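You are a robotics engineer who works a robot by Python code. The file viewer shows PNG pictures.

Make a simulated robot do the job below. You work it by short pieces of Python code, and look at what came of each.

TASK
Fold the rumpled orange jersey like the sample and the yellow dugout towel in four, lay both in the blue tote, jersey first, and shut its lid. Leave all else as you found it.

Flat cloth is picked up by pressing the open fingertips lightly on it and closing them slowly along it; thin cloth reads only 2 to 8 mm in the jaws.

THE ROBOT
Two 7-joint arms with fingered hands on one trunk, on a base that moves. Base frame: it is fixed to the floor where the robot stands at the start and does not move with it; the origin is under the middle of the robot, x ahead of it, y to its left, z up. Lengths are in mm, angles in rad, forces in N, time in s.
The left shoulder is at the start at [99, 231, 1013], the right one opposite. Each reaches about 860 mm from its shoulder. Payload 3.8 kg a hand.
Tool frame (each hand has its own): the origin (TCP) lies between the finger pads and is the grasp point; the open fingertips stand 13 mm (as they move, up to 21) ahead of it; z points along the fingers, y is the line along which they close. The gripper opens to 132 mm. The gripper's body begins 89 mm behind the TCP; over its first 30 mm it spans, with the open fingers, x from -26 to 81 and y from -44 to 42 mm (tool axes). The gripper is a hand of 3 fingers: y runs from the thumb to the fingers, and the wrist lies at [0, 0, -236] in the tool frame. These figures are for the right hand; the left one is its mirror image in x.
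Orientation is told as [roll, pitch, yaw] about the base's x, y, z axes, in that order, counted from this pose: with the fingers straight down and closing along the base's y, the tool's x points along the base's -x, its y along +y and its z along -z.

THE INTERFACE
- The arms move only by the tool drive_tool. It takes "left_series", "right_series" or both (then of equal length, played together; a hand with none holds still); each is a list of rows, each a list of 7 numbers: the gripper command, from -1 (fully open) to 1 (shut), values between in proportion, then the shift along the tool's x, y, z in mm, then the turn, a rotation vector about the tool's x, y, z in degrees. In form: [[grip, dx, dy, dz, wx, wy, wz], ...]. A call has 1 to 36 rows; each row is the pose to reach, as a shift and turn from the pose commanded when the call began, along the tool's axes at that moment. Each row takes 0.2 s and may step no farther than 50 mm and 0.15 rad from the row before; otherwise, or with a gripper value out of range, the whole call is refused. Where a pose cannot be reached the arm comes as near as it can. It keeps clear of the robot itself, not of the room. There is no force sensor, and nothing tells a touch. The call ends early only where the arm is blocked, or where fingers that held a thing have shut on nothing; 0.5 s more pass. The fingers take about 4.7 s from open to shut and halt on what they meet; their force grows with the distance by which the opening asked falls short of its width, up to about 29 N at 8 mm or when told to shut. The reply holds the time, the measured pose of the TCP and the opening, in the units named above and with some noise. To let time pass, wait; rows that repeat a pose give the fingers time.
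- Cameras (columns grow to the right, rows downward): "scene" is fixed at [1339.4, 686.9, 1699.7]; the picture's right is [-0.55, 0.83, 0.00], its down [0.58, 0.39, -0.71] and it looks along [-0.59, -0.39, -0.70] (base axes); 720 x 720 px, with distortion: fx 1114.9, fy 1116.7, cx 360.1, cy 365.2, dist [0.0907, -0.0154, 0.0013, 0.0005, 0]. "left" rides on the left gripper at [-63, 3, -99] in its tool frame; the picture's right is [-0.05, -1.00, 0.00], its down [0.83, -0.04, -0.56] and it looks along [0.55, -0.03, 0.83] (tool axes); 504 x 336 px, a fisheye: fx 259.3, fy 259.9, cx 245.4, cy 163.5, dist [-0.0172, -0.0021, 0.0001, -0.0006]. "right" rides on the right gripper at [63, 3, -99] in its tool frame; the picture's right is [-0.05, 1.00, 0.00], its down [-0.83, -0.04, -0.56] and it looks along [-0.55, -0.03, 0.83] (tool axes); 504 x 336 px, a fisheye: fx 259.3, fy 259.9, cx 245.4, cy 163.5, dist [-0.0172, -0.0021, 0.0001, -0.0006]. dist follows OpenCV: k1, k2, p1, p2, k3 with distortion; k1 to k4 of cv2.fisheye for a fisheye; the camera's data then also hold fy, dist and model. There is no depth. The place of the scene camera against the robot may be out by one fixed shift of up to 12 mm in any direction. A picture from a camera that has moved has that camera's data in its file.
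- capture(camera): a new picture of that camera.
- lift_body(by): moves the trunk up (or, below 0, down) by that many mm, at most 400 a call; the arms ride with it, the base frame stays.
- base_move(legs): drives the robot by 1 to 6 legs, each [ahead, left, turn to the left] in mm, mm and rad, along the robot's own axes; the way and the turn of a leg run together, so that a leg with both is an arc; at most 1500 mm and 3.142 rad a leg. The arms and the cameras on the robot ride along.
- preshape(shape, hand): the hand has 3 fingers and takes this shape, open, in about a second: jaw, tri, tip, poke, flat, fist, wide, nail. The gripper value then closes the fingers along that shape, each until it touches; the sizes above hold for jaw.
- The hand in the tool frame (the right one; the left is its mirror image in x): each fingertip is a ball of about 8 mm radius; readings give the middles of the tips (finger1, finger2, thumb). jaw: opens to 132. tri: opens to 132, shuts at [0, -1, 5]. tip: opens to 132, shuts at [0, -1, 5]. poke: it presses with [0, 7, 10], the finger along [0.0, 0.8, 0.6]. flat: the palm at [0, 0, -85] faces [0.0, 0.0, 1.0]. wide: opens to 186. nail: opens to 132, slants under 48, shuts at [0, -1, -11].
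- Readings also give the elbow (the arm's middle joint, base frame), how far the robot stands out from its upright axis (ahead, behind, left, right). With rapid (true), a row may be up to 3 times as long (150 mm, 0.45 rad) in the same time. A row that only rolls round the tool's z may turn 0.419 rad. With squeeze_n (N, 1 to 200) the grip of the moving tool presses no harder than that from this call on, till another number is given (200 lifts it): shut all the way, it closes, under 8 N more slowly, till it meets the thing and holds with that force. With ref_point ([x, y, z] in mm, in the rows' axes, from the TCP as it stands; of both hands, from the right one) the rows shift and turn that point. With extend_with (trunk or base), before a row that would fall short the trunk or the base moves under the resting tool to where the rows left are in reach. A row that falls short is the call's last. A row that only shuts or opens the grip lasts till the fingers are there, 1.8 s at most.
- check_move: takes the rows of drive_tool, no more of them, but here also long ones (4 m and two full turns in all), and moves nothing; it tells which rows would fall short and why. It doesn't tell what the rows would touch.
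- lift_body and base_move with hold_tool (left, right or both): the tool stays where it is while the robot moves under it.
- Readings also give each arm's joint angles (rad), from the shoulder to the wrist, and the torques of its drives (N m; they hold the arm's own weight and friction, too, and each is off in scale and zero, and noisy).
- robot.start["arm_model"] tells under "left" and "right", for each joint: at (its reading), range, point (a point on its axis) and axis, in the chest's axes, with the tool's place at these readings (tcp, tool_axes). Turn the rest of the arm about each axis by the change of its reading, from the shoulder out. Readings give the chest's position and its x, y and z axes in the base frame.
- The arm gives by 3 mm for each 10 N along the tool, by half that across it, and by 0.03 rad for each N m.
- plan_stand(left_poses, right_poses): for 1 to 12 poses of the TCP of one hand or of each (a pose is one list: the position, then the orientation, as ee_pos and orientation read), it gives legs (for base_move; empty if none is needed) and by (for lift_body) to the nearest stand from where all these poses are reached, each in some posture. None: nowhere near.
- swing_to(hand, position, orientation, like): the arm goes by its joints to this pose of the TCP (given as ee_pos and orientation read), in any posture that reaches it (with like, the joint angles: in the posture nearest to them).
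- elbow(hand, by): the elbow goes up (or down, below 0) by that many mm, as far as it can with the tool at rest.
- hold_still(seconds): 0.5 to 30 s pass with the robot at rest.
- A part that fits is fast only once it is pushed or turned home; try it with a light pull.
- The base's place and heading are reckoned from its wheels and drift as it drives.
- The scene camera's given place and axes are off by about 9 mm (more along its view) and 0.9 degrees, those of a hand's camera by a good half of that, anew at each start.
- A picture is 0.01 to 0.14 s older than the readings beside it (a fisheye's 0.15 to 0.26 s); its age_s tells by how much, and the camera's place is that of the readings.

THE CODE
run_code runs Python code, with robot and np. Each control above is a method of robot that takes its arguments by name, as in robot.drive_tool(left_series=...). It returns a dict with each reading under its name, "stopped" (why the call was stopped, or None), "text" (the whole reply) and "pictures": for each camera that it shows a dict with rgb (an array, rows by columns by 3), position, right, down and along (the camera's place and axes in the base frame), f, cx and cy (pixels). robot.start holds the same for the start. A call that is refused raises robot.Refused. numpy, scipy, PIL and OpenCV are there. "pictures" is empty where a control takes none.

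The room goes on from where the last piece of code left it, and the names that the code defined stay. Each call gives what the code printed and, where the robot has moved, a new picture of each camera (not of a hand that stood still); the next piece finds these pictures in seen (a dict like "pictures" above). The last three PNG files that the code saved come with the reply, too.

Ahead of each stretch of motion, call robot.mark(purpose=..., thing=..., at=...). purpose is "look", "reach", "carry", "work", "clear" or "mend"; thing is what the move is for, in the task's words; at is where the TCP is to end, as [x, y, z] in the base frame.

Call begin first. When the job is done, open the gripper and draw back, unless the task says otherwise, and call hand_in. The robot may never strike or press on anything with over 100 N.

Request:
begin()

```text
The code runs in /workdir/runs/start0.
clock: 0.0
left_ee_pos: [456.6, 343.9, 1038.6]
left_orientation: [-0.005, -0.003, 0.002]
left_grip_width: 132.0
left_shape: jaw
left_fingertips: [[-12.5, 73.7, 5.6], [12.3, 74.6, 5.8], [-0.1, -74.3, 4.3]]
left_joint angles: [2.859, 1.63, -1.724, 1.686, -1.082, 1.948, -0.892]
left_joint torques: [8.66, -3.59, 6.49, -2.55, 0.07, -0.02, 0.03]
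left_elbow: [227.8, 494.1, 1150.9]
right_ee_pos: [435.1, -45.0, 1017.0]
right_orientation: [0.003, 0.0, 0.003]
right_grip_width: 132.0
right_shape: jaw
right_fingertips: [[11.7, 73.8, 5.1], [-12.1, 74.1, 4.4], [-0.2, -75.3, 4.4]]
right_joint angles: [2.66, 0.96, -1.372, 1.705, 2.157, -1.749, -0.188]
right_joint torques: [10.04, 1.65, 8.08, -2.45, -0.01, 0.08, 0.06]
right_elbow: [357.0, -326.0, 1183.0]
trunk travel left (down, up): [-293.0, 189.0]
robot x, y, heading: [0.8, 0.3, -0.003]
stands out: [540.0, 290.0, 560.0, 390.0]
chest position: [56.3, -0.1, 995.3]
chest axes: [[0.8393, 0.0, -0.5437], [0.0, 1.0, 0.0], [0.5437, 0.0, 0.8393]]
at 0 s; pictures: scene, right, left
```

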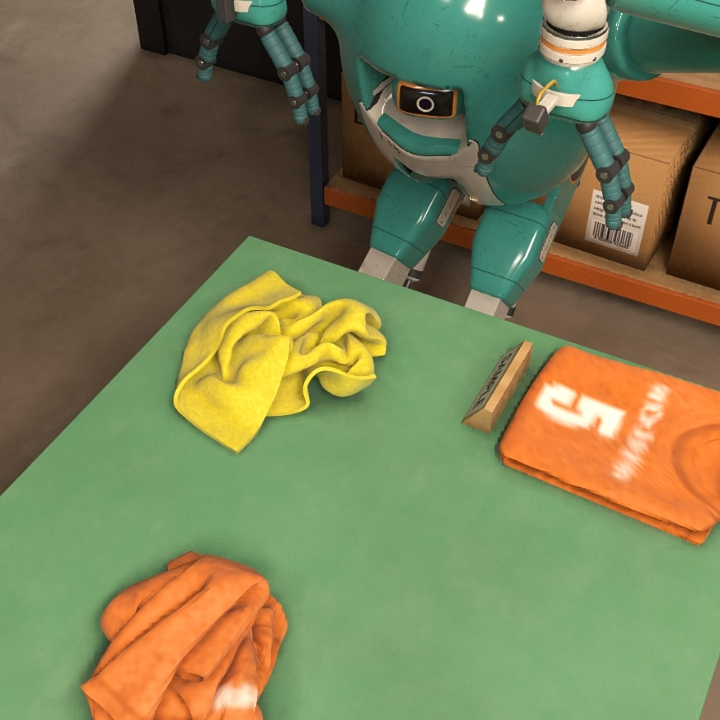

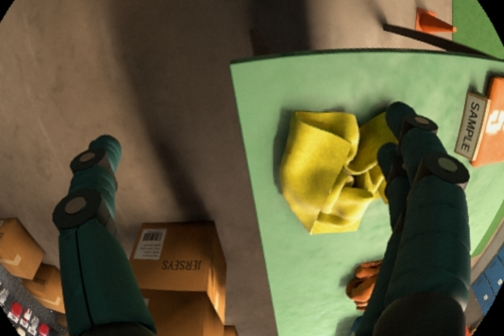

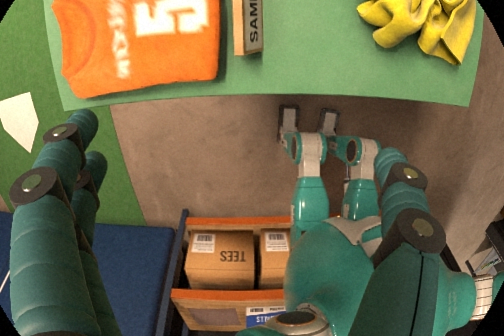

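```python
import numpy as np, cv2, os
from PIL import Image
s=robot.start
for k,v in s.items():
    if k not in('pictures',): print(k, v if k!='text' else '')
for c,p in s['pictures'].items():
    print(c,{k:(v if k!='rgb' else v.shape) for k,v in p.items()})
print(os.getcwd(), os.listdir('.'))
print([m for m in dir(robot) if not m.startswith('_')])
for c in ['scene','left','right']:
    im=Image.fromarray(s['pictures'][c]['rgb'])
    im.resize((im.width*2,im.height*2),Image.LANCZOS).save(f'{c}0.png')
```

```text
stopped None
text 
clock 0.0
left_ee_pos [456.6, 343.9, 1038.6]
left_orientation [-0.005, -0.003, 0.002]
left_grip_width 132.0
left_shape jaw
left_fingertips [[-12.5, 73.7, 5.6], [12.3, 74.6, 5.8], [-0.1, -74.3, 4.3]]
left_joint angles [2.859, 1.63, -1.724, 1.686, -1.082, 1.948, -0.892]
left_joint torques [8.66, -3.59, 6.49, -2.55, 0.07, -0.02, 0.03]
left_elbow [227.8, 494.1, 1150.9]
right_ee_pos [435.1, -45.0, 1017.0]
right_orientation [0.003, 0.0, 0.003]
right_grip_width 132.0
right_shape jaw
right_fingertips [[11.7, 73.8, 5.1], [-12.1, 74.1, 4.4], [-0.2, -75.3, 4.4]]
right_joint angles [2.66, 0.96, -1.372, 1.705, 2.157, -1.749, -0.188]
right_joint torques [10.04, 1.65, 8.08, -2.45, -0.01, 0.08, 0.06]
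right_elbow [357.0, -326.0, 1183.0]
trunk travel left (down, up) [-293.0, 189.0]
robot x, y, heading [0.8, 0.3, -0.003]
stands out [540.0, 290.0, 560.0, 390.0]
chest position [56.3, -0.1, 995.3]
chest axes [[0.8393, 0.0, -0.5437], [0.0, 1.0, 0.0], [0.5437, 0.0, 0.8393]]
arm_model {'left': {'at': [2.85885, 1.63066, -1.72421, 1.68512, -1.08176, 1.94779, -0.89274], 'range': [[-1.15192, 2.96706], [-0.40143, 2.56563], [-2.56563, 2.56563], [0.03491, 2.51327], [-2.86234, 2.86234], [-2.00713, 2.00713], [-3.00197, 3.00197]], 'point': [[20.0, 173.9, 0.0], [25.7, 231.1, 38.2], [32.1, 314.3, 87.1], [59.3, 494.2, 223.9], [101.2, 462.7, 308.7], [183.0, 345.4, 451.9], [213.1, 345.1, 405.9]], 'axis': [[0.0, -0.9553, -0.2955], [-0.9603, -0.0824, 0.2665], [-0.0663, -0.8605, -0.5052], [0.9076, 0.1583, -0.3888], [-0.4043, 0.5793, -0.7078], [0.5263, 0.7803, 0.338], [-0.5467, 0.006, 0.8373]], 'slides': [False, False, False, False, False, False, False], 'tcp': [312.2, 344.0, 254.1], 'tool_axes': [[-0.8373, -0.0024, -0.5467], [0.0013, 1.0, -0.0063], [0.5467, -0.006, -0.8373]]}, 'right': {'at': [2.66023, 0.95976, -1.37253, 1.70501, 2.1574, -1.74847, -0.18762], 'range': [[-1.15192, 2.96706], [-0.40143, 2.56563], [-2.56563, 2.56563], [0.03491, 2.51327], [-2.86234, 2.86234], [-2.00713, 2.00713], [-3.00197, 3.00197]], 'point': [[20.0, -173.9, 0.0], [29.4, -231.5, 36.8], [64.8, -268.2, 119.0], [150.5, -326.3, 321.7], [166.7, -241.7, 371.9], [177.6, -46.0, 422.5], [207.5, -45.8, 376.3]], 'axis': [[0.0, -0.9553, 0.2955], [0.8863, -0.1368, -0.4424], [0.3659, -0.3787, 0.8502], [-0.9249, -0.0462, 0.3775], [0.0538, 0.9668, 0.25], [0.8255, -0.1839, 0.5337], [0.5436, 0.0041, -0.8394]], 'slides': [False, False, False, False, False, False, False], 'tcp': [306.1, -45.0, 224.1], 'tool_axes': [[-0.8394, -0.0027,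 -0.5436], [-0.0045, 1.0, 0.0019], [0.5436, 0.0041, -0.8394]]}}
scene {'position': array([1339.4,  686.9, 1699.7]), 'right': array([-0.5535,  0.8329,  0.    ]), 'down': array([ 0.5835,  0.3878, -0.7135]), 'along': array([-0.5942, -0.3949, -0.7007]), 'f': 1114.9, 'cx': 360.1, 'cy': 365.2, 'fy': 1116.7, 'dist': array([ 0.0907, -0.0154,  0.0013,  0.0005,  0.    ]), 'model': 'radial', 'age_s': 0.027, 'rgb': (720, 720, 3)}
right {'position': array([ 372.4,  -42.4, 1115.3]), 'right': array([0.0499, 0.9988, 0.0033]), 'down': array([ 0.8296, -0.0433,  0.5567]), 'along': array([ 0.5561, -0.025 , -0.8307]), 'f': 259.3, 'cx': 245.4, 'cy': 163.5, 'fy': 259.9, 'dist': array([-0.0172, -0.0021,  0.0001, -0.0006]), 'model': 'fisheye', 'age_s': 0.188, 'rgb': (336, 504, 3)}
left {'position': array([ 518.8,  348.3, 1137.4]), 'right': array([ 0.0535, -0.9985,  0.0071]), 'down': array([-0.8336, -0.0407,  0.5508]), 'along': array([-0.5497, -0.0354, -0.8347]), 'f': 259.3, 'cx': 245.4, 'cy': 163.5, 'fy': 259.9, 'dist': array([-0.0172, -0.0021,  0.0001, -0.0006]), 'model': 'fisheye', 'age_s': 0.177, 'rgb': (336, 504, 3)}
/workdir/runs/start0 ['now.json', '.link', '.new', '.mark', '.shown', 'printed.txt', 'pics']
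['Refused', 'start']
at 0 s; pictures: scene0.png, left0.png, right0.png
```

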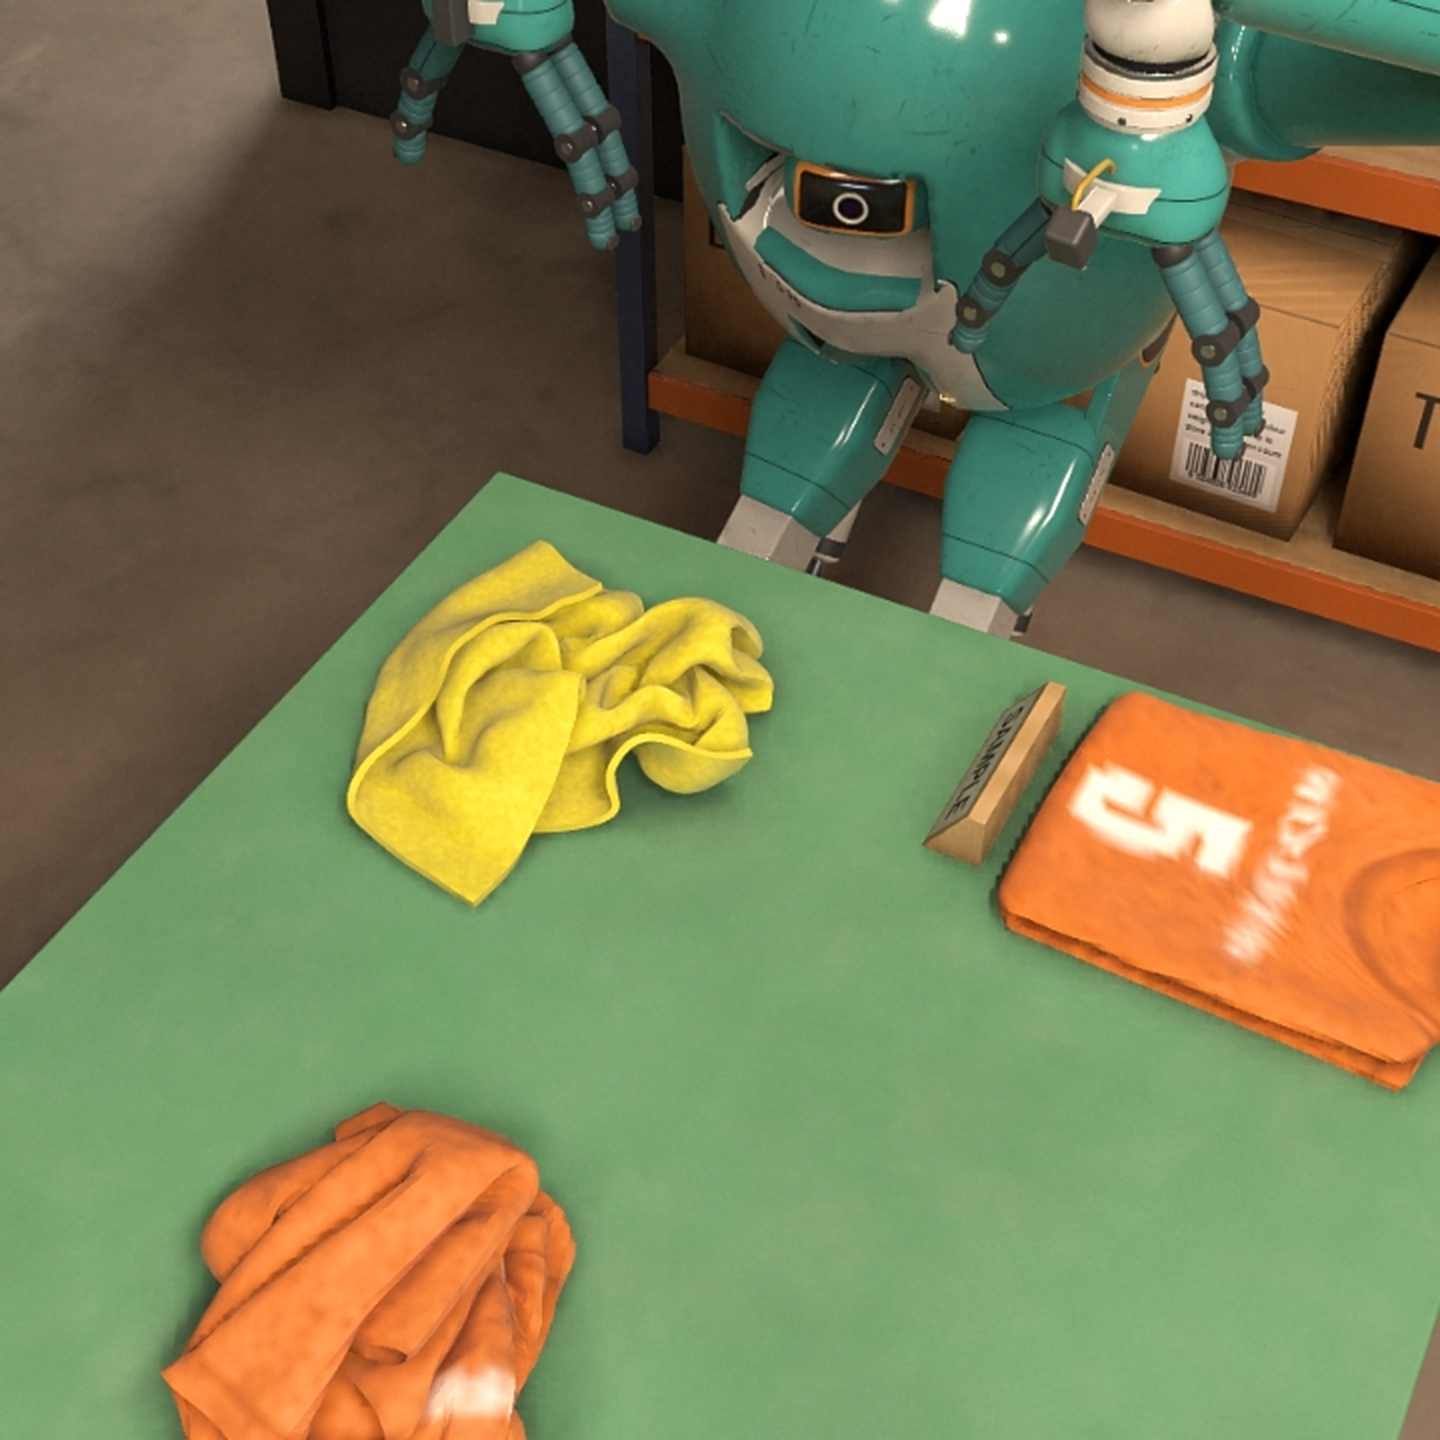

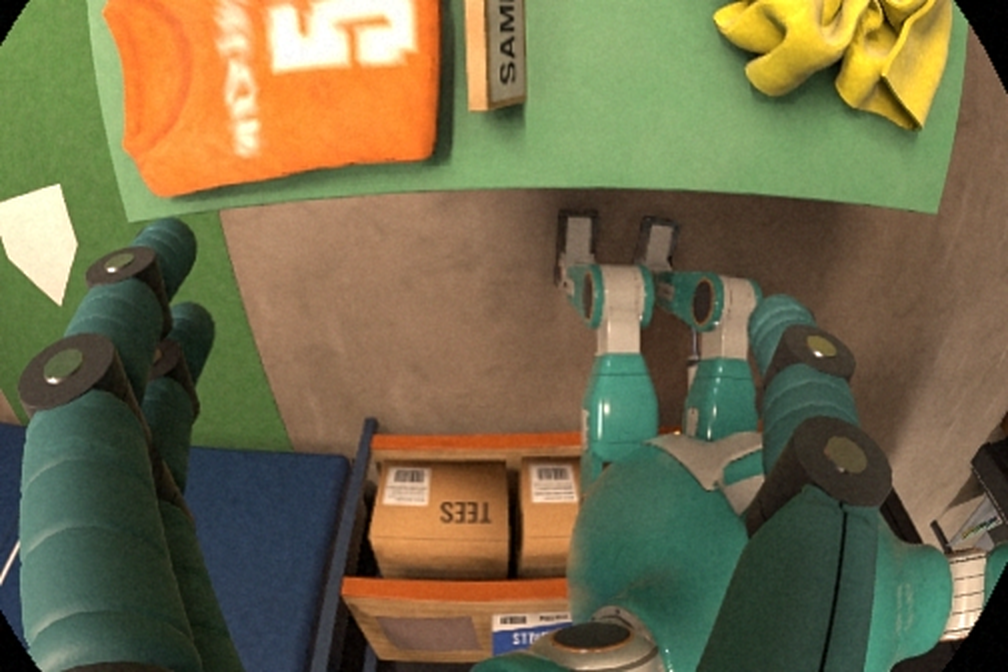

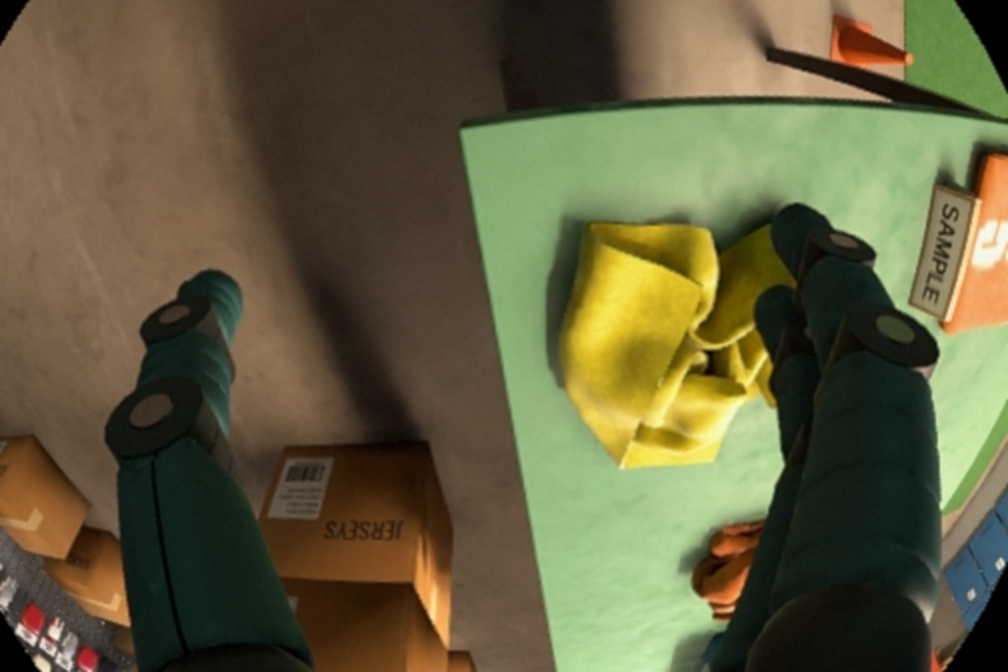

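```python
lib = r'''
import numpy as np, cv2
from PIL import Image, ImageDraw
from scipy.spatial.transform import Rotation as Rot
def Kof(p): return np.array([[p['f'],0,p['cx']],[0,p['fy'],p['cy']],[0,0,1.]])
def Rof(p):
    M=np.array([p['right'],p['down'],p['along']],float)
    u,s,vt=np.linalg.svd(M); return u@vt
def ray(p,uv):
    uv=np.array(uv,float).reshape(-1,1,2)
    if p['model']=='fisheye':
        x=(uv[:,0,0]-p['cx'])/p['f']; y=(uv[:,0,1]-p['cy'])/p['fy']
        td=np.hypot(x,y); t=td.copy(); k=p['dist']
        for _ in range(20):
            t=td/(1+k[0]*t**2+k[1]*t**4+k[2]*t**6+k[3]*t**8)
        s=np.sin(t)/np.maximum(td,1e-9)
        d=np.stack([x*s,y*s,np.cos(t)],1)
    else:
        n=cv2.undistortPoints(uv,Kof(p),np.array(p['dist'],float))[:,0]
        d=np.c_[n,np.ones(len(n))]
    d=d@Rof(p); d/=np.linalg.norm(d,axis=1,keepdims=True)
    return d
def onz(p,uv,z):
    d=ray(p,uv); o=np.array(p['position'],float)
    r=o+d*((z-o[2])/d[:,2])[:,None]
    return r[0] if np.ndim(uv)==1 else r
def proj(p,X):
    X=np.array(X,float); one=X.ndim==1; X=X.reshape(-1,3)
    c=(X-np.array(p['position']))@Rof(p).T
    if p['model']=='fisheye':
        r=np.hypot(c[:,0],c[:,1]); t=np.arctan2(r,c[:,2]); k=p['dist']
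        td=t*(1+k[0]*t**2+k[1]*t**4+k[2]*t**6+k[3]*t**8)
        s=td/np.maximum(r,1e-9)
        uv=np.stack([p['f']*c[:,0]*s+p['cx'],p['fy']*c[:,1]*s+p['cy']],1)
        uv[t>1.5]=-1e4
    else:
        x=c[:,0]/c[:,2]; y=c[:,1]/c[:,2]; k=p['dist']; r2=x*x+y*y
        f=1+k[0]*r2+k[1]*r2**2+k[4]*r2**3
        xd=x*f+2*k[2]*x*y+k[3]*(r2+2*x*x); yd=y*f+k[2]*(r2+2*y*y)+2*k[3]*x*y
        uv=np.stack([p['f']*xd+p['cx'],p['fy']*yd+p['cy']],1)
        uv[(r2>1.5)|(c[:,2]<0)]=-1e4
    return uv[0] if one else uv
def tri(obs):
    A=np.zeros((3,3)); b=np.zeros(3); L=[]
    for p,uv in obs:
        d=ray(p,uv)[0]; o=np.array(p['position'],float); M=np.eye(3)-np.outer(d,d)
        A+=M; b+=M@o; L.append((M,o))
    X=np.linalg.solve(A,b)
    return X.round(1),[round(float(np.linalg.norm(M@(X-o))),1) for M,o in L]
def topview(p,z,xr=(200,1300),yr=(-200,800),s=1.0,grid=100,name=None,pts=()):
    # up = +x, left = +y
    H=int((xr[1]-xr[0])*s); W=int((yr[1]-yr[0])*s)
    xs=xr[1]-(np.arange(H)+.5)/s; ys=yr[1]-(np.arange(W)+.5)/s
    X,Y=np.meshgrid(xs,ys,indexing='ij')
    uv=proj(p,np.stack([X.ravel(),Y.ravel(),np.full(X.size,z)],1)).reshape(H,W,2).astype(np.float32)
    im=cv2.remap(np.ascontiguousarray(p['rgb']),uv[...,0],uv[...,1],cv2.INTER_CUBIC)
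    if grid:
        for x in np.arange(np.ceil(xr[0]/grid)*grid,xr[1],grid):
            r=int((xr[1]-x)*s); 
            cv2.line(im,(0,r),(12,r),(255,255,255),1); cv2.putText(im,str(int(x)),(14,r+4),0,0.45,(255,255,255),1,cv2.LINE_AA)
            for y in np.arange(np.ceil(yr[0]/grid)*grid,yr[1],grid):
                c=int((yr[1]-y)*s); cv2.drawMarker(im,(c,r),(0,0,160),cv2.MARKER_CROSS,7,1)
        for y in np.arange(np.ceil(yr[0]/grid)*grid,yr[1],grid):
            c=int((yr[1]-y)*s); cv2.putText(im,str(int(y)),(c-14,H-6),0,0.45,(255,255,255),1,cv2.LINE_AA)
    for q in pts:
        cv2.circle(im,(int((yr[1]-q[1])*s),int((xr[1]-q[0])*s)),5,(255,0,255),1,cv2.LINE_AA)
    if name: Image.fromarray(im).save(name)
    return im
def zoom(p,box=None,k=3,name='z.png',pts=(),ticks=True):
    rgb=p['rgb']; 
    if box is None: box=(0,0,rgb.shape[1],rgb.shape[0])
    x0,y0,x1,y1=box
    im=np.array(Image.fromarray(rgb[y0:y1,x0:x1]).resize((int((x1-x0)*k),int((y1-y0)*k)),Image.LANCZOS))
    if ticks:
        st=20 if k>=3 else 50
        for x in range((x0//st+1)*st,x1,st):
            c=int((x-x0+.5)*k); cv2.line(im,(c,0),(c,8),(255,255,255),1); cv2.putText(im,str(x),(c-12,20),0,0.4,(255,255,255),1,cv2.LINE_AA)
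        for y in range((y0//st+1)*st,y1,st):
            r=int((y-y0+.5)*k); cv2.line(im,(0,r),(8,r),(255,255,255),1); cv2.putText(im,str(y),(10,r+4),0,0.4,(255,255,255),1,cv2.LINE_AA)
    for q in pts:
        u=proj(p,q) if len(q)==3 else q
        cv2.circle(im,(int((u[0]-x0+.5)*k),int((u[1]-y0+.5)*k)),5,(255,0,255),1,cv2.LINE_AA)
    if name: Image.fromarray(im).save(name)
    return im
'''
open('lib.py','w').write(lib); exec(lib)
np.set_printoptions(precision=1,suppress=True,linewidth=200)
P0=robot.start['pictures']; S,L,R=P0['scene'],P0['left'],P0['right']
print('table corner',tri([(S,(249.5,236)),(L,(468,106)),(R,(231,63))]))
print('towel corner',tri([(S,(270.5,270)),(L,(460,64)),(R,(294.5,111.5))]))
print('towel corner2',tri([(S,(238,453)),(R,(311,234))]))
for z in (740,):
    print(onz(L,(65,110),z),onz(S,[(0,497),(249.5,236),(719,390),(700,719),(719,655)],z))
```

```text
table corner (array([443.8, -71.3, 795.2]), [9.5, 3.6, 11.1])
towel corner (array([508. ,   7.8, 816.1]), [5.5, 6.8, 11.7])
towel corner2 (array([754.2,  98.4, 777.5]), [33.0, 33.0])
[363.7 687.1 740. ] [[ 911.9  -67.2  740. ]
 [ 397.4 -123.7  740. ]
 [ 323.9  524.9  740. ]
 [ 737.7  661.1  740. ]
 [ 664.7  652.2  740. ]]
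at 0 s; pictures: none, as the robot has not moved
```

```python
topview(S,790,xr=(300,1200),yr=(-200,800),name='a.png')
topview(R,790,xr=(300,2000),yr=(-400,900),s=0.6,name='b.png')
topview(L,790,xr=(200,800),yr=(-200,800),name='c.png')
print(onz(L,[(65,110),(468,106),(250,95)],790));print(onz(S,[(0,497),(249.5,236),(719,390),(700,719),(719,655)],790))
print(onz(R,[(231,63),(275,335),(503,59),(400,50)],790))
```

```text
[[383.2 644.5 790. ]
 [441.7 -83.6 790. ]
 [404.5 333.3 790. ]]
[[934.2 -27.9 790. ]
 [446.5 -81.5 790. ]
 [376.8 533.4 790. ]
 [769.1 662.5 790. ]
 [699.9 654.  790. ]]
[[ 438.2  -62.7  790. ]
 [1385.5   21.8  790. ]
 [ 382.   437.8  790. ]
 [ 412.5  171.4  790. ]]
at 0 s; pictures: a.png, b.png, c.png
```

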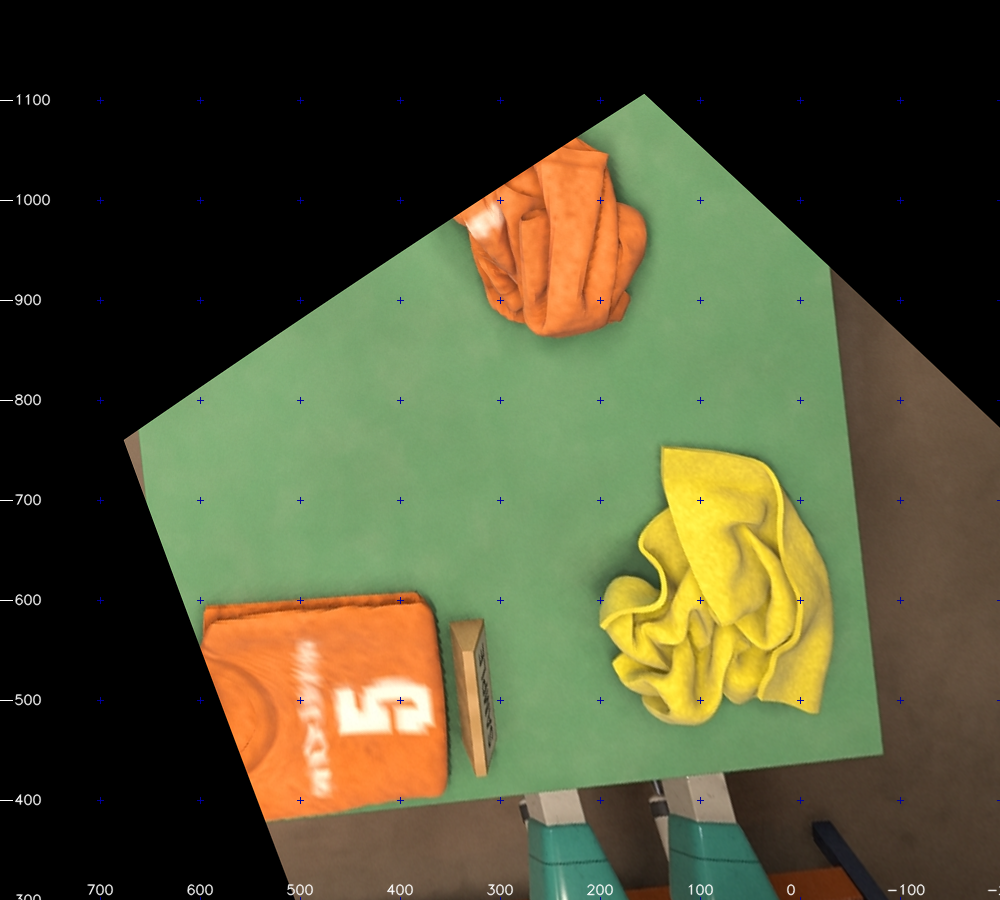

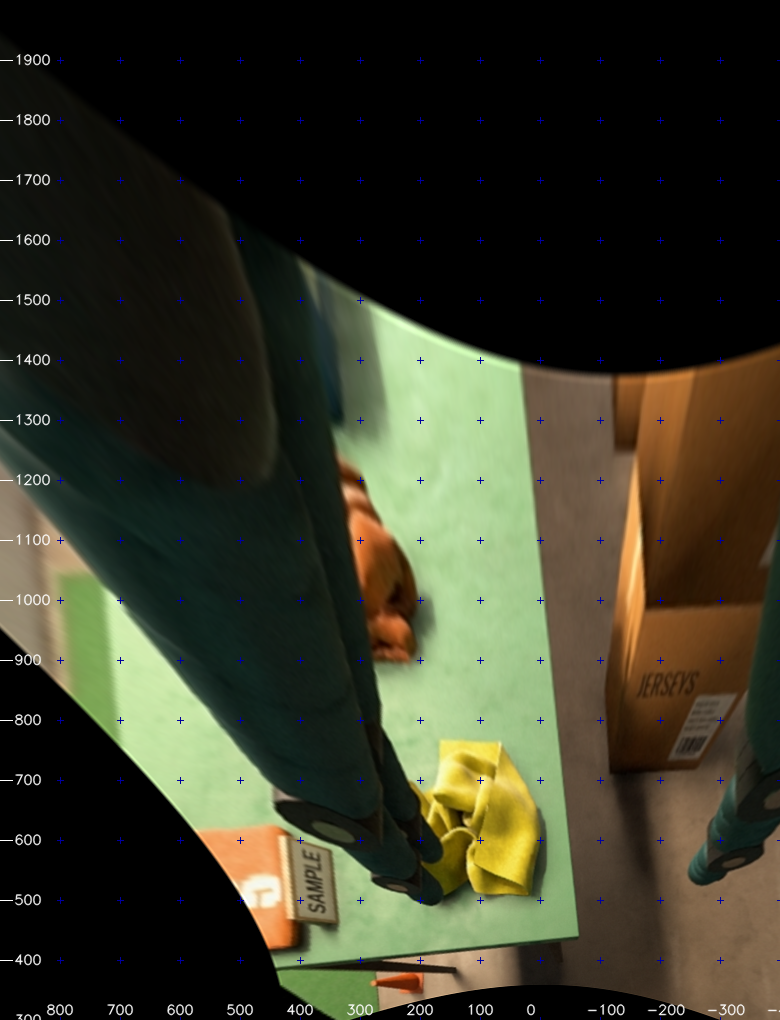

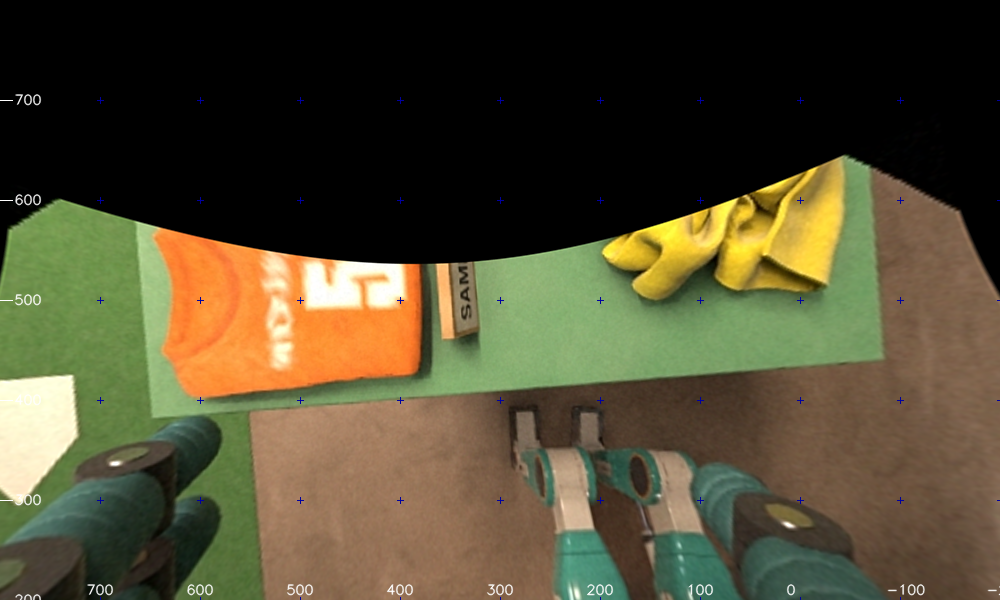

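```python
a=topview(R,0,xr=(-1200,2600),yr=(-2200,1600),s=0.25,grid=400)
b=topview(L,0,xr=(-1200,2600),yr=(-2200,1600),s=0.25,grid=400)
c=topview(S,0,xr=(-1200,2600),yr=(-2200,1600),s=0.25,grid=400)
Image.fromarray(np.hstack([a,b])).save('a.png'); Image.fromarray(c).save('b.png')
zoom(S,(440,320,720,560),4,'c.png')
```

```text
at 0 s; pictures: a.png, b.png, c.png
```

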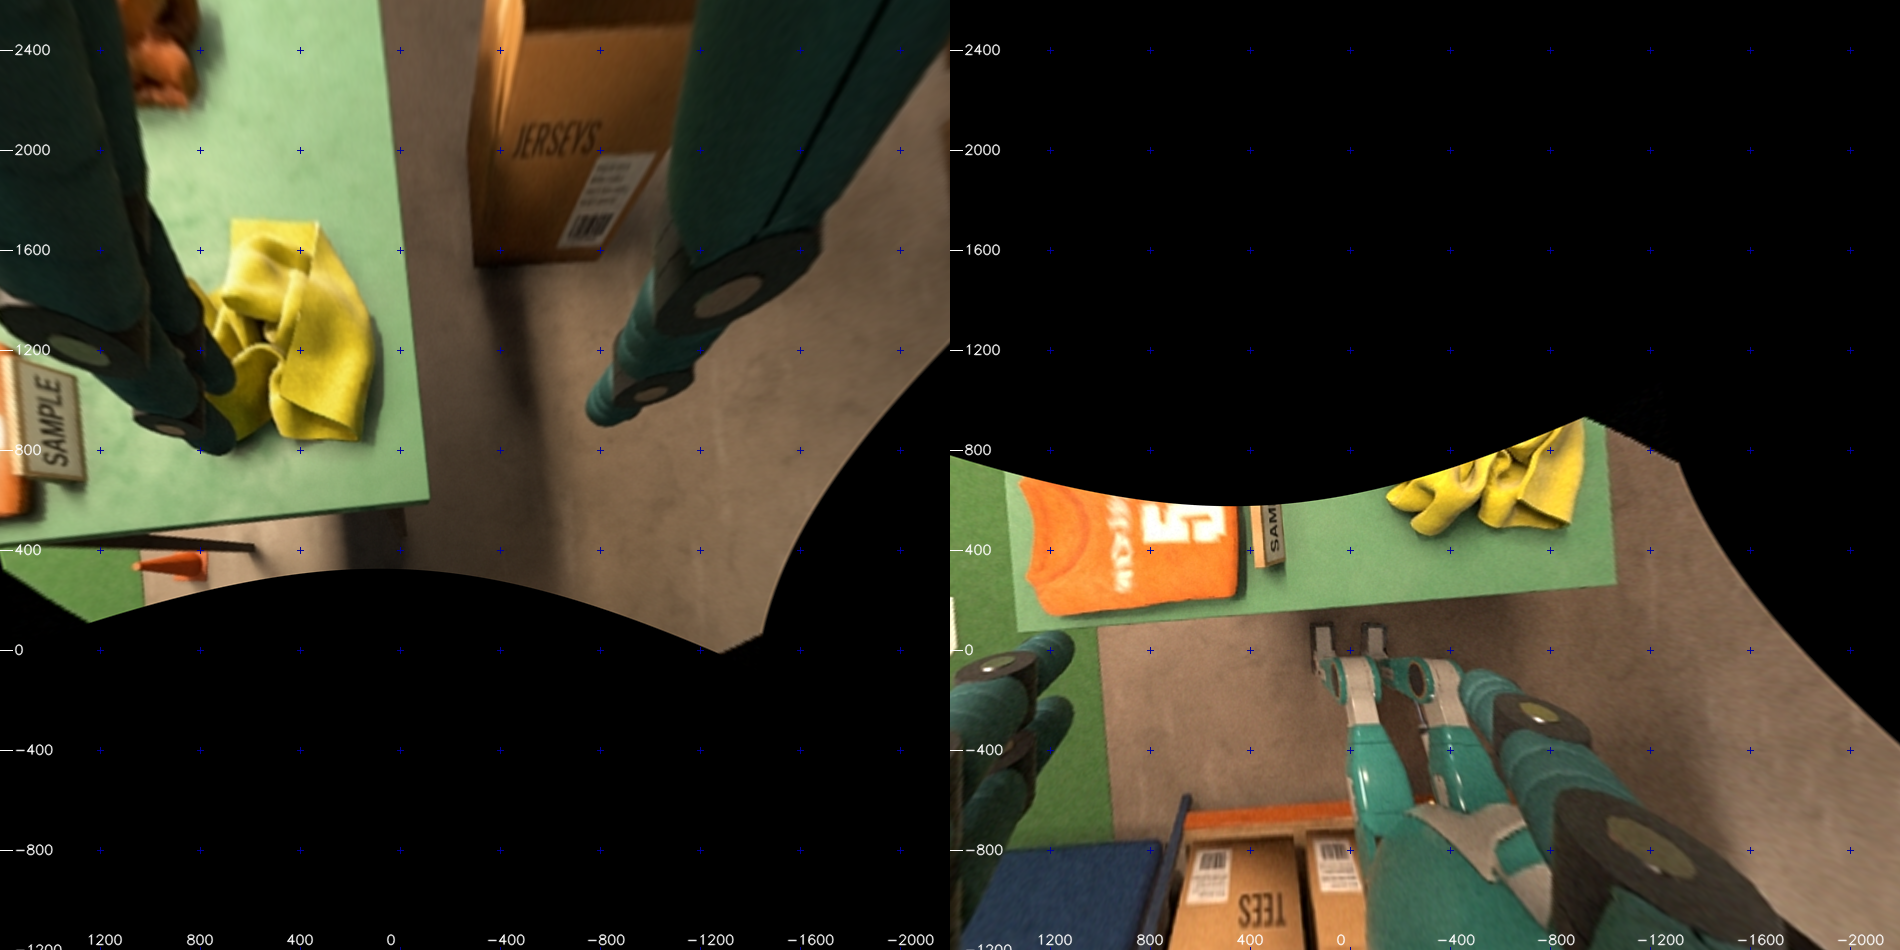

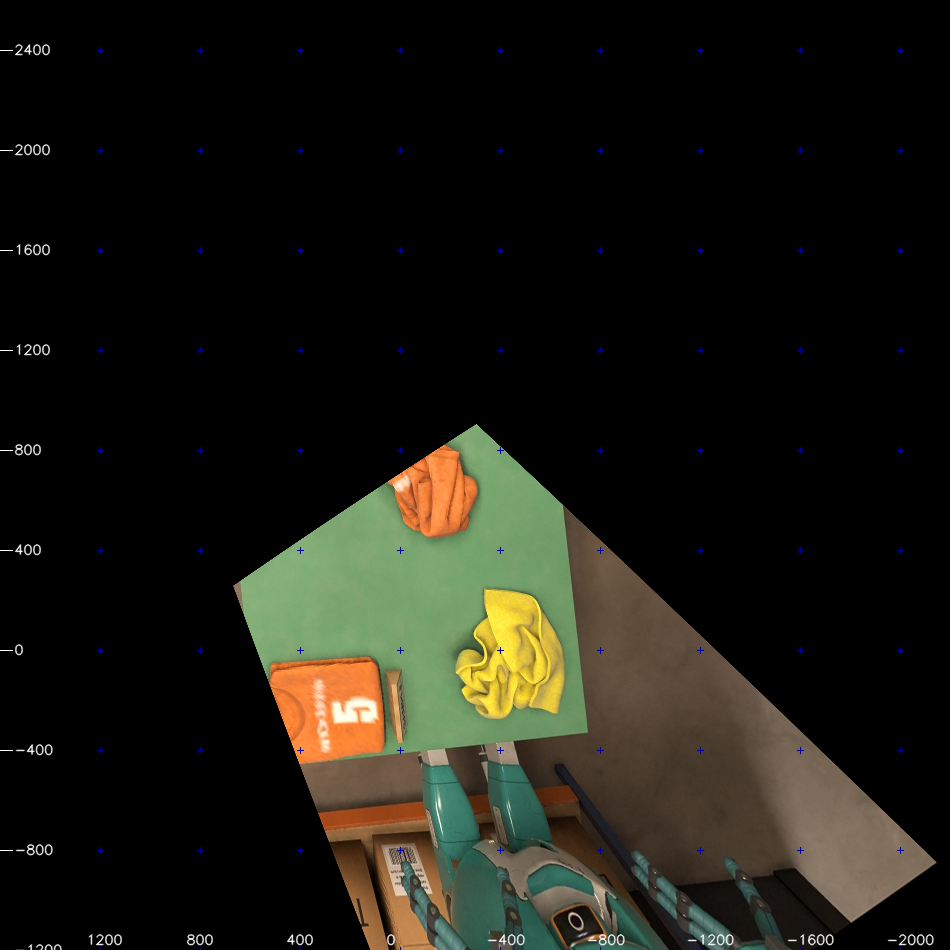

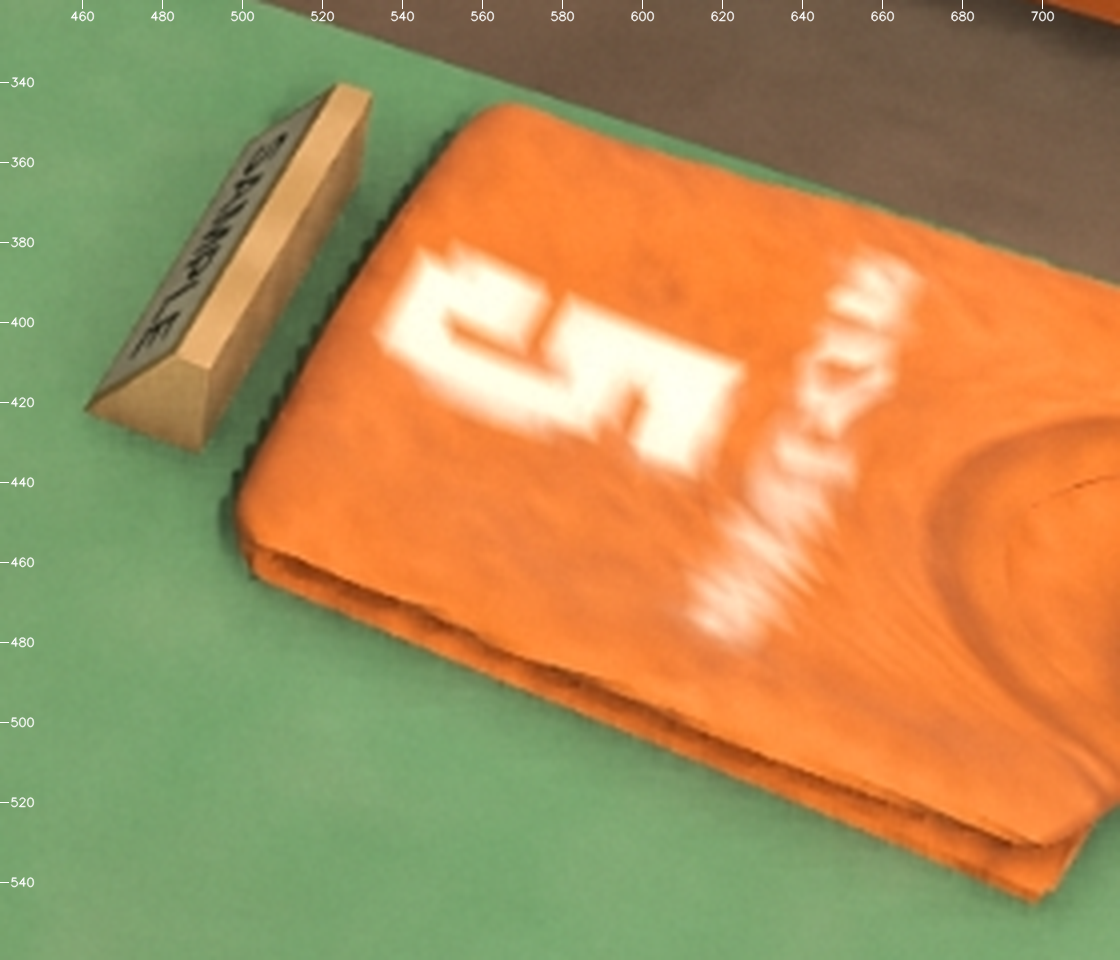

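```python
print('belly cam',tri([(S,(426,103)),(L,(297,318))]))
zoom(S,(320,0,640,330),3,'a.png'); zoom(L,(230,90,504,336),4,'b.png')
import inspect
print(robot.plan_stand(left_poses=[[850,150,800,0,0,1.667],[800,500,800,0,0,1.667]],right_poses=[[1150,150,800,0,0,1.667],[1100,500,800,0,0,1.667]]))
```

```text
belly cam (array([ 773.4,  388.8, 1271.4]), [40.9, 40.9])
{'stopped': None, 'text': 'legs: [[975.0, -150.0, 0.0], [0.0, 0.0, 1.571]]\nby: 100.0', 'legs': [[975.0, -150.0, 0.0], [0.0, 0.0, 1.571]], 'by': 100.0, 'pictures': {}}
at 0 s; pictures: scene, a.png, b.png
```

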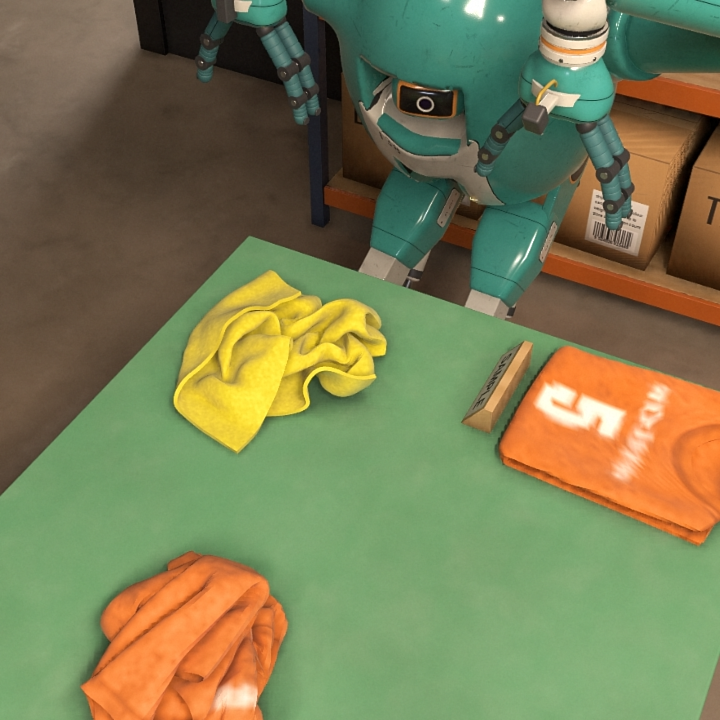

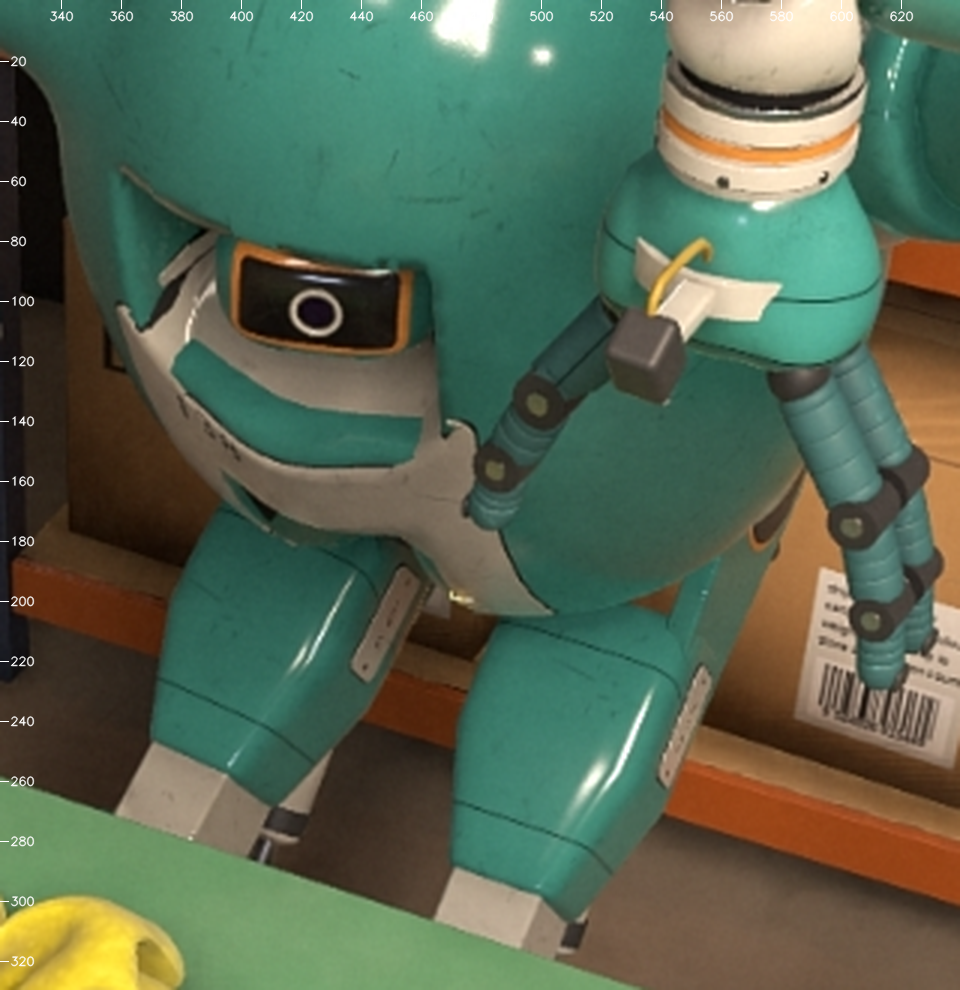

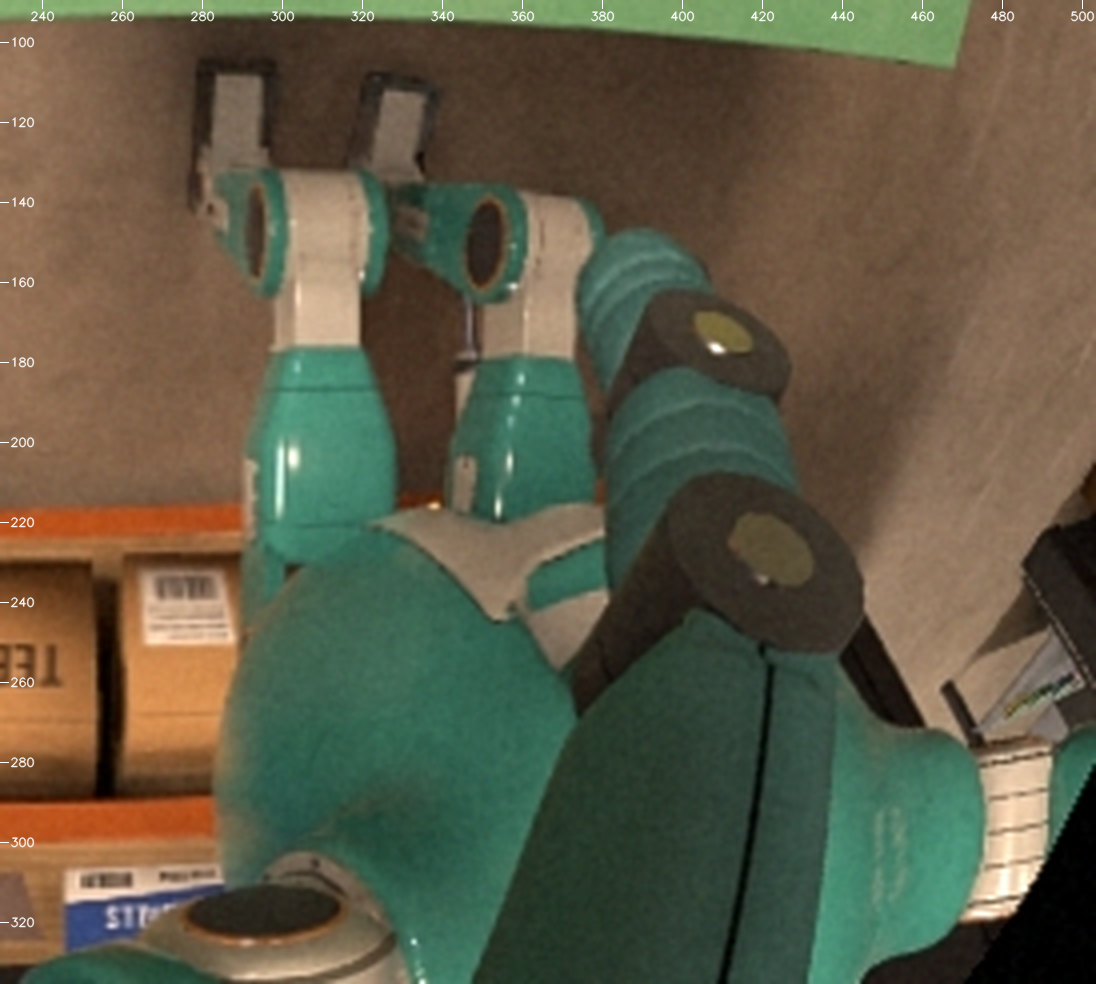

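```python
def ony(p,uv,y):
    d=ray(p,uv)[0]; o=np.array(p['position']); return o+d*(y-o[1])/d[1]
for uv in [(426,103),(425,82),(412,157),(410,178),(440,10)]: print(uv,ony(S,uv,0))
print(tri([(S,(466,140)),(L,(355,244))]), tri([(S,(503,203)),(L,(322,221))]))
print(tri([(S,(500,303)),(L,(300,177))]))
```

```text
(426, 103) [138.6   0.  859.8]
(425, 82) [144.3   0.  895.3]
(412, 157) [171.4   0.  788.9]
(410, 178) [174.7   0.  754.8]
(440, 10) [113.5   0.  986.7]
(array([-165.5,  -88.9,  598.7]), [2.7, 2.7]) (array([  1. ,  83.4, 634.1]), [11.1, 11.1])
(array([ 58.5, 131.1, 491. ]), [17.0, 17.0])
at 0 s; pictures: none, as the robot has not moved
```

```python
def arc(dx,dy,w):
    if abs(w)<1e-6: return [dx,dy,0]
    A=np.array([[np.sin(w),-(1-np.cos(w))],[1-np.cos(w),np.sin(w)]])/w
    v=np.linalg.solve(A,[dx,dy]); return [float(v[0]),float(v[1]),float(w)]
leg=arc(1020,-300,1.667); print(leg)
robot.mark(purpose='reach',thing='rumpled orange jersey',at=[1020,140,1017])
r=robot.base_move(legs=[leg]); print(r['text'])
```

```text
[522.0267139423725, -1077.251386453639, 1.667]
clock: 9.5
left_ee_pos: [604.9, 127.3, 1038.6]
left_orientation: [-0.007, -0.004, 1.691]
left_grip_width: 132.0
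left_shape: jaw
left_fingertips: [[-12.5, 73.7, 5.6], [12.3, 74.6, 5.8], [-0.1, -74.3, 4.3]]
left_joint angles: [2.859, 1.63, -1.724, 1.686, -1.082, 1.948, -0.892]
left_joint torques: [9.22, -3.93, 6.35, -2.66, 0.01, -0.04, 0.01]
left_elbow: [482.9, -118.0, 1150.9]
right_ee_pos: [993.7, 152.0, 1017.0]
right_orientation: [0.004, 0.0, 1.693]
right_grip_width: 132.0
right_shape: jaw
right_fingertips: [[11.7, 73.8, 5.1], [-12.1, 74.1, 4.4], [-0.2, -75.3, 4.4]]
right_joint angles: [2.66, 0.96, -1.372, 1.705, 2.157, -1.749, -0.188]
right_joint torques: [10.07, 1.66, 8.05, -2.57, 0.0, 0.12, 0.07]
right_elbow: [1282.0, 108.0, 1183.2]
trunk travel left (down, up): [-293.0, 189.0]
robot x, y, heading: [1002.3, -282.9, 1.691]
stands out: [540.0, 290.0, 560.0, 390.0]
chest position: [993.8, -229.5, 995.2]
chest axes: [[-0.0993, 0.8335, -0.5435], [-0.993, -0.1184, -0.0002], [-0.0645, 0.5397, 0.8394]]
cut short: leg 1
at 10 s; pictures: scene, right, left
```

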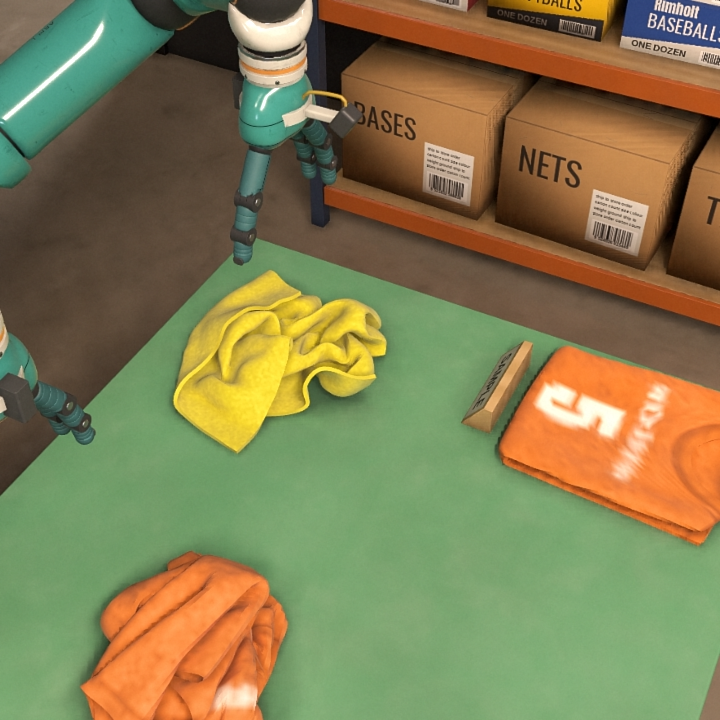

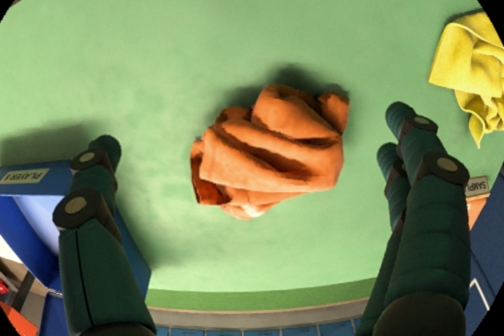

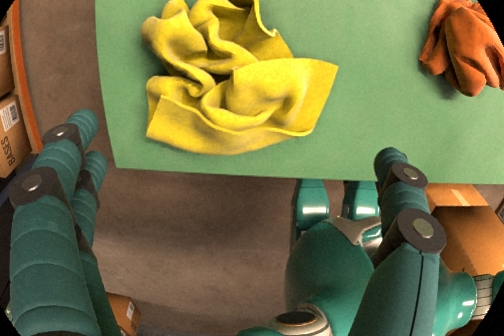

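```python
print({k:v for k,v in r.items() if k not in('pictures','text')})
P1={k:dict(v) for k,v in seen.items()}
S1,L1,R1=P1['scene'],P1['left'],P1['right']
zoom(R1,None,3,'a.png'); zoom(L1,None,3,'b.png')
topview(R1,790,xr=(500,1800),yr=(-100,900),s=0.9,name='c.png')
```

```text
{'stopped': None, 'clock': 9.5, 'left_ee_pos': [604.9, 127.3, 1038.6], 'left_orientation': [-0.007, -0.004, 1.691], 'left_grip_width': 132.0, 'left_shape': 'jaw', 'left_fingertips': [[-12.5, 73.7, 5.6], [12.3, 74.6, 5.8], [-0.1, -74.3, 4.3]], 'left_joint angles': [2.859, 1.63, -1.724, 1.686, -1.082, 1.948, -0.892], 'left_joint torques': [9.22, -3.93, 6.35, -2.66, 0.01, -0.04, 0.01], 'left_elbow': [482.9, -118.0, 1150.9], 'right_ee_pos': [993.7, 152.0, 1017.0], 'right_orientation': [0.004, 0.0, 1.693], 'right_grip_width': 132.0, 'right_shape': 'jaw', 'right_fingertips': [[11.7, 73.8, 5.1], [-12.1, 74.1, 4.4], [-0.2, -75.3, 4.4]], 'right_joint angles': [2.66, 0.96, -1.372, 1.705, 2.157, -1.749, -0.188], 'right_joint torques': [10.07, 1.66, 8.05, -2.57, 0.0, 0.12, 0.07], 'right_elbow': [1282.0, 108.0, 1183.2], 'trunk travel left (down, up)': [-293.0, 189.0], 'robot x, y, heading': [1002.3, -282.9, 1.691], 'stands out': [540.0, 290.0, 560.0, 390.0], 'chest position': [993.8, -229.5, 995.2], 'chest axes': [[-0.0993, 0.8335, -0.5435], [-0.993, -0.1184, -0.0002], [-0.0645, 0.5397, 0.8394]], 'cut short': 'leg 1'}
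at 10 s; pictures: a.png, b.png, c.png
```

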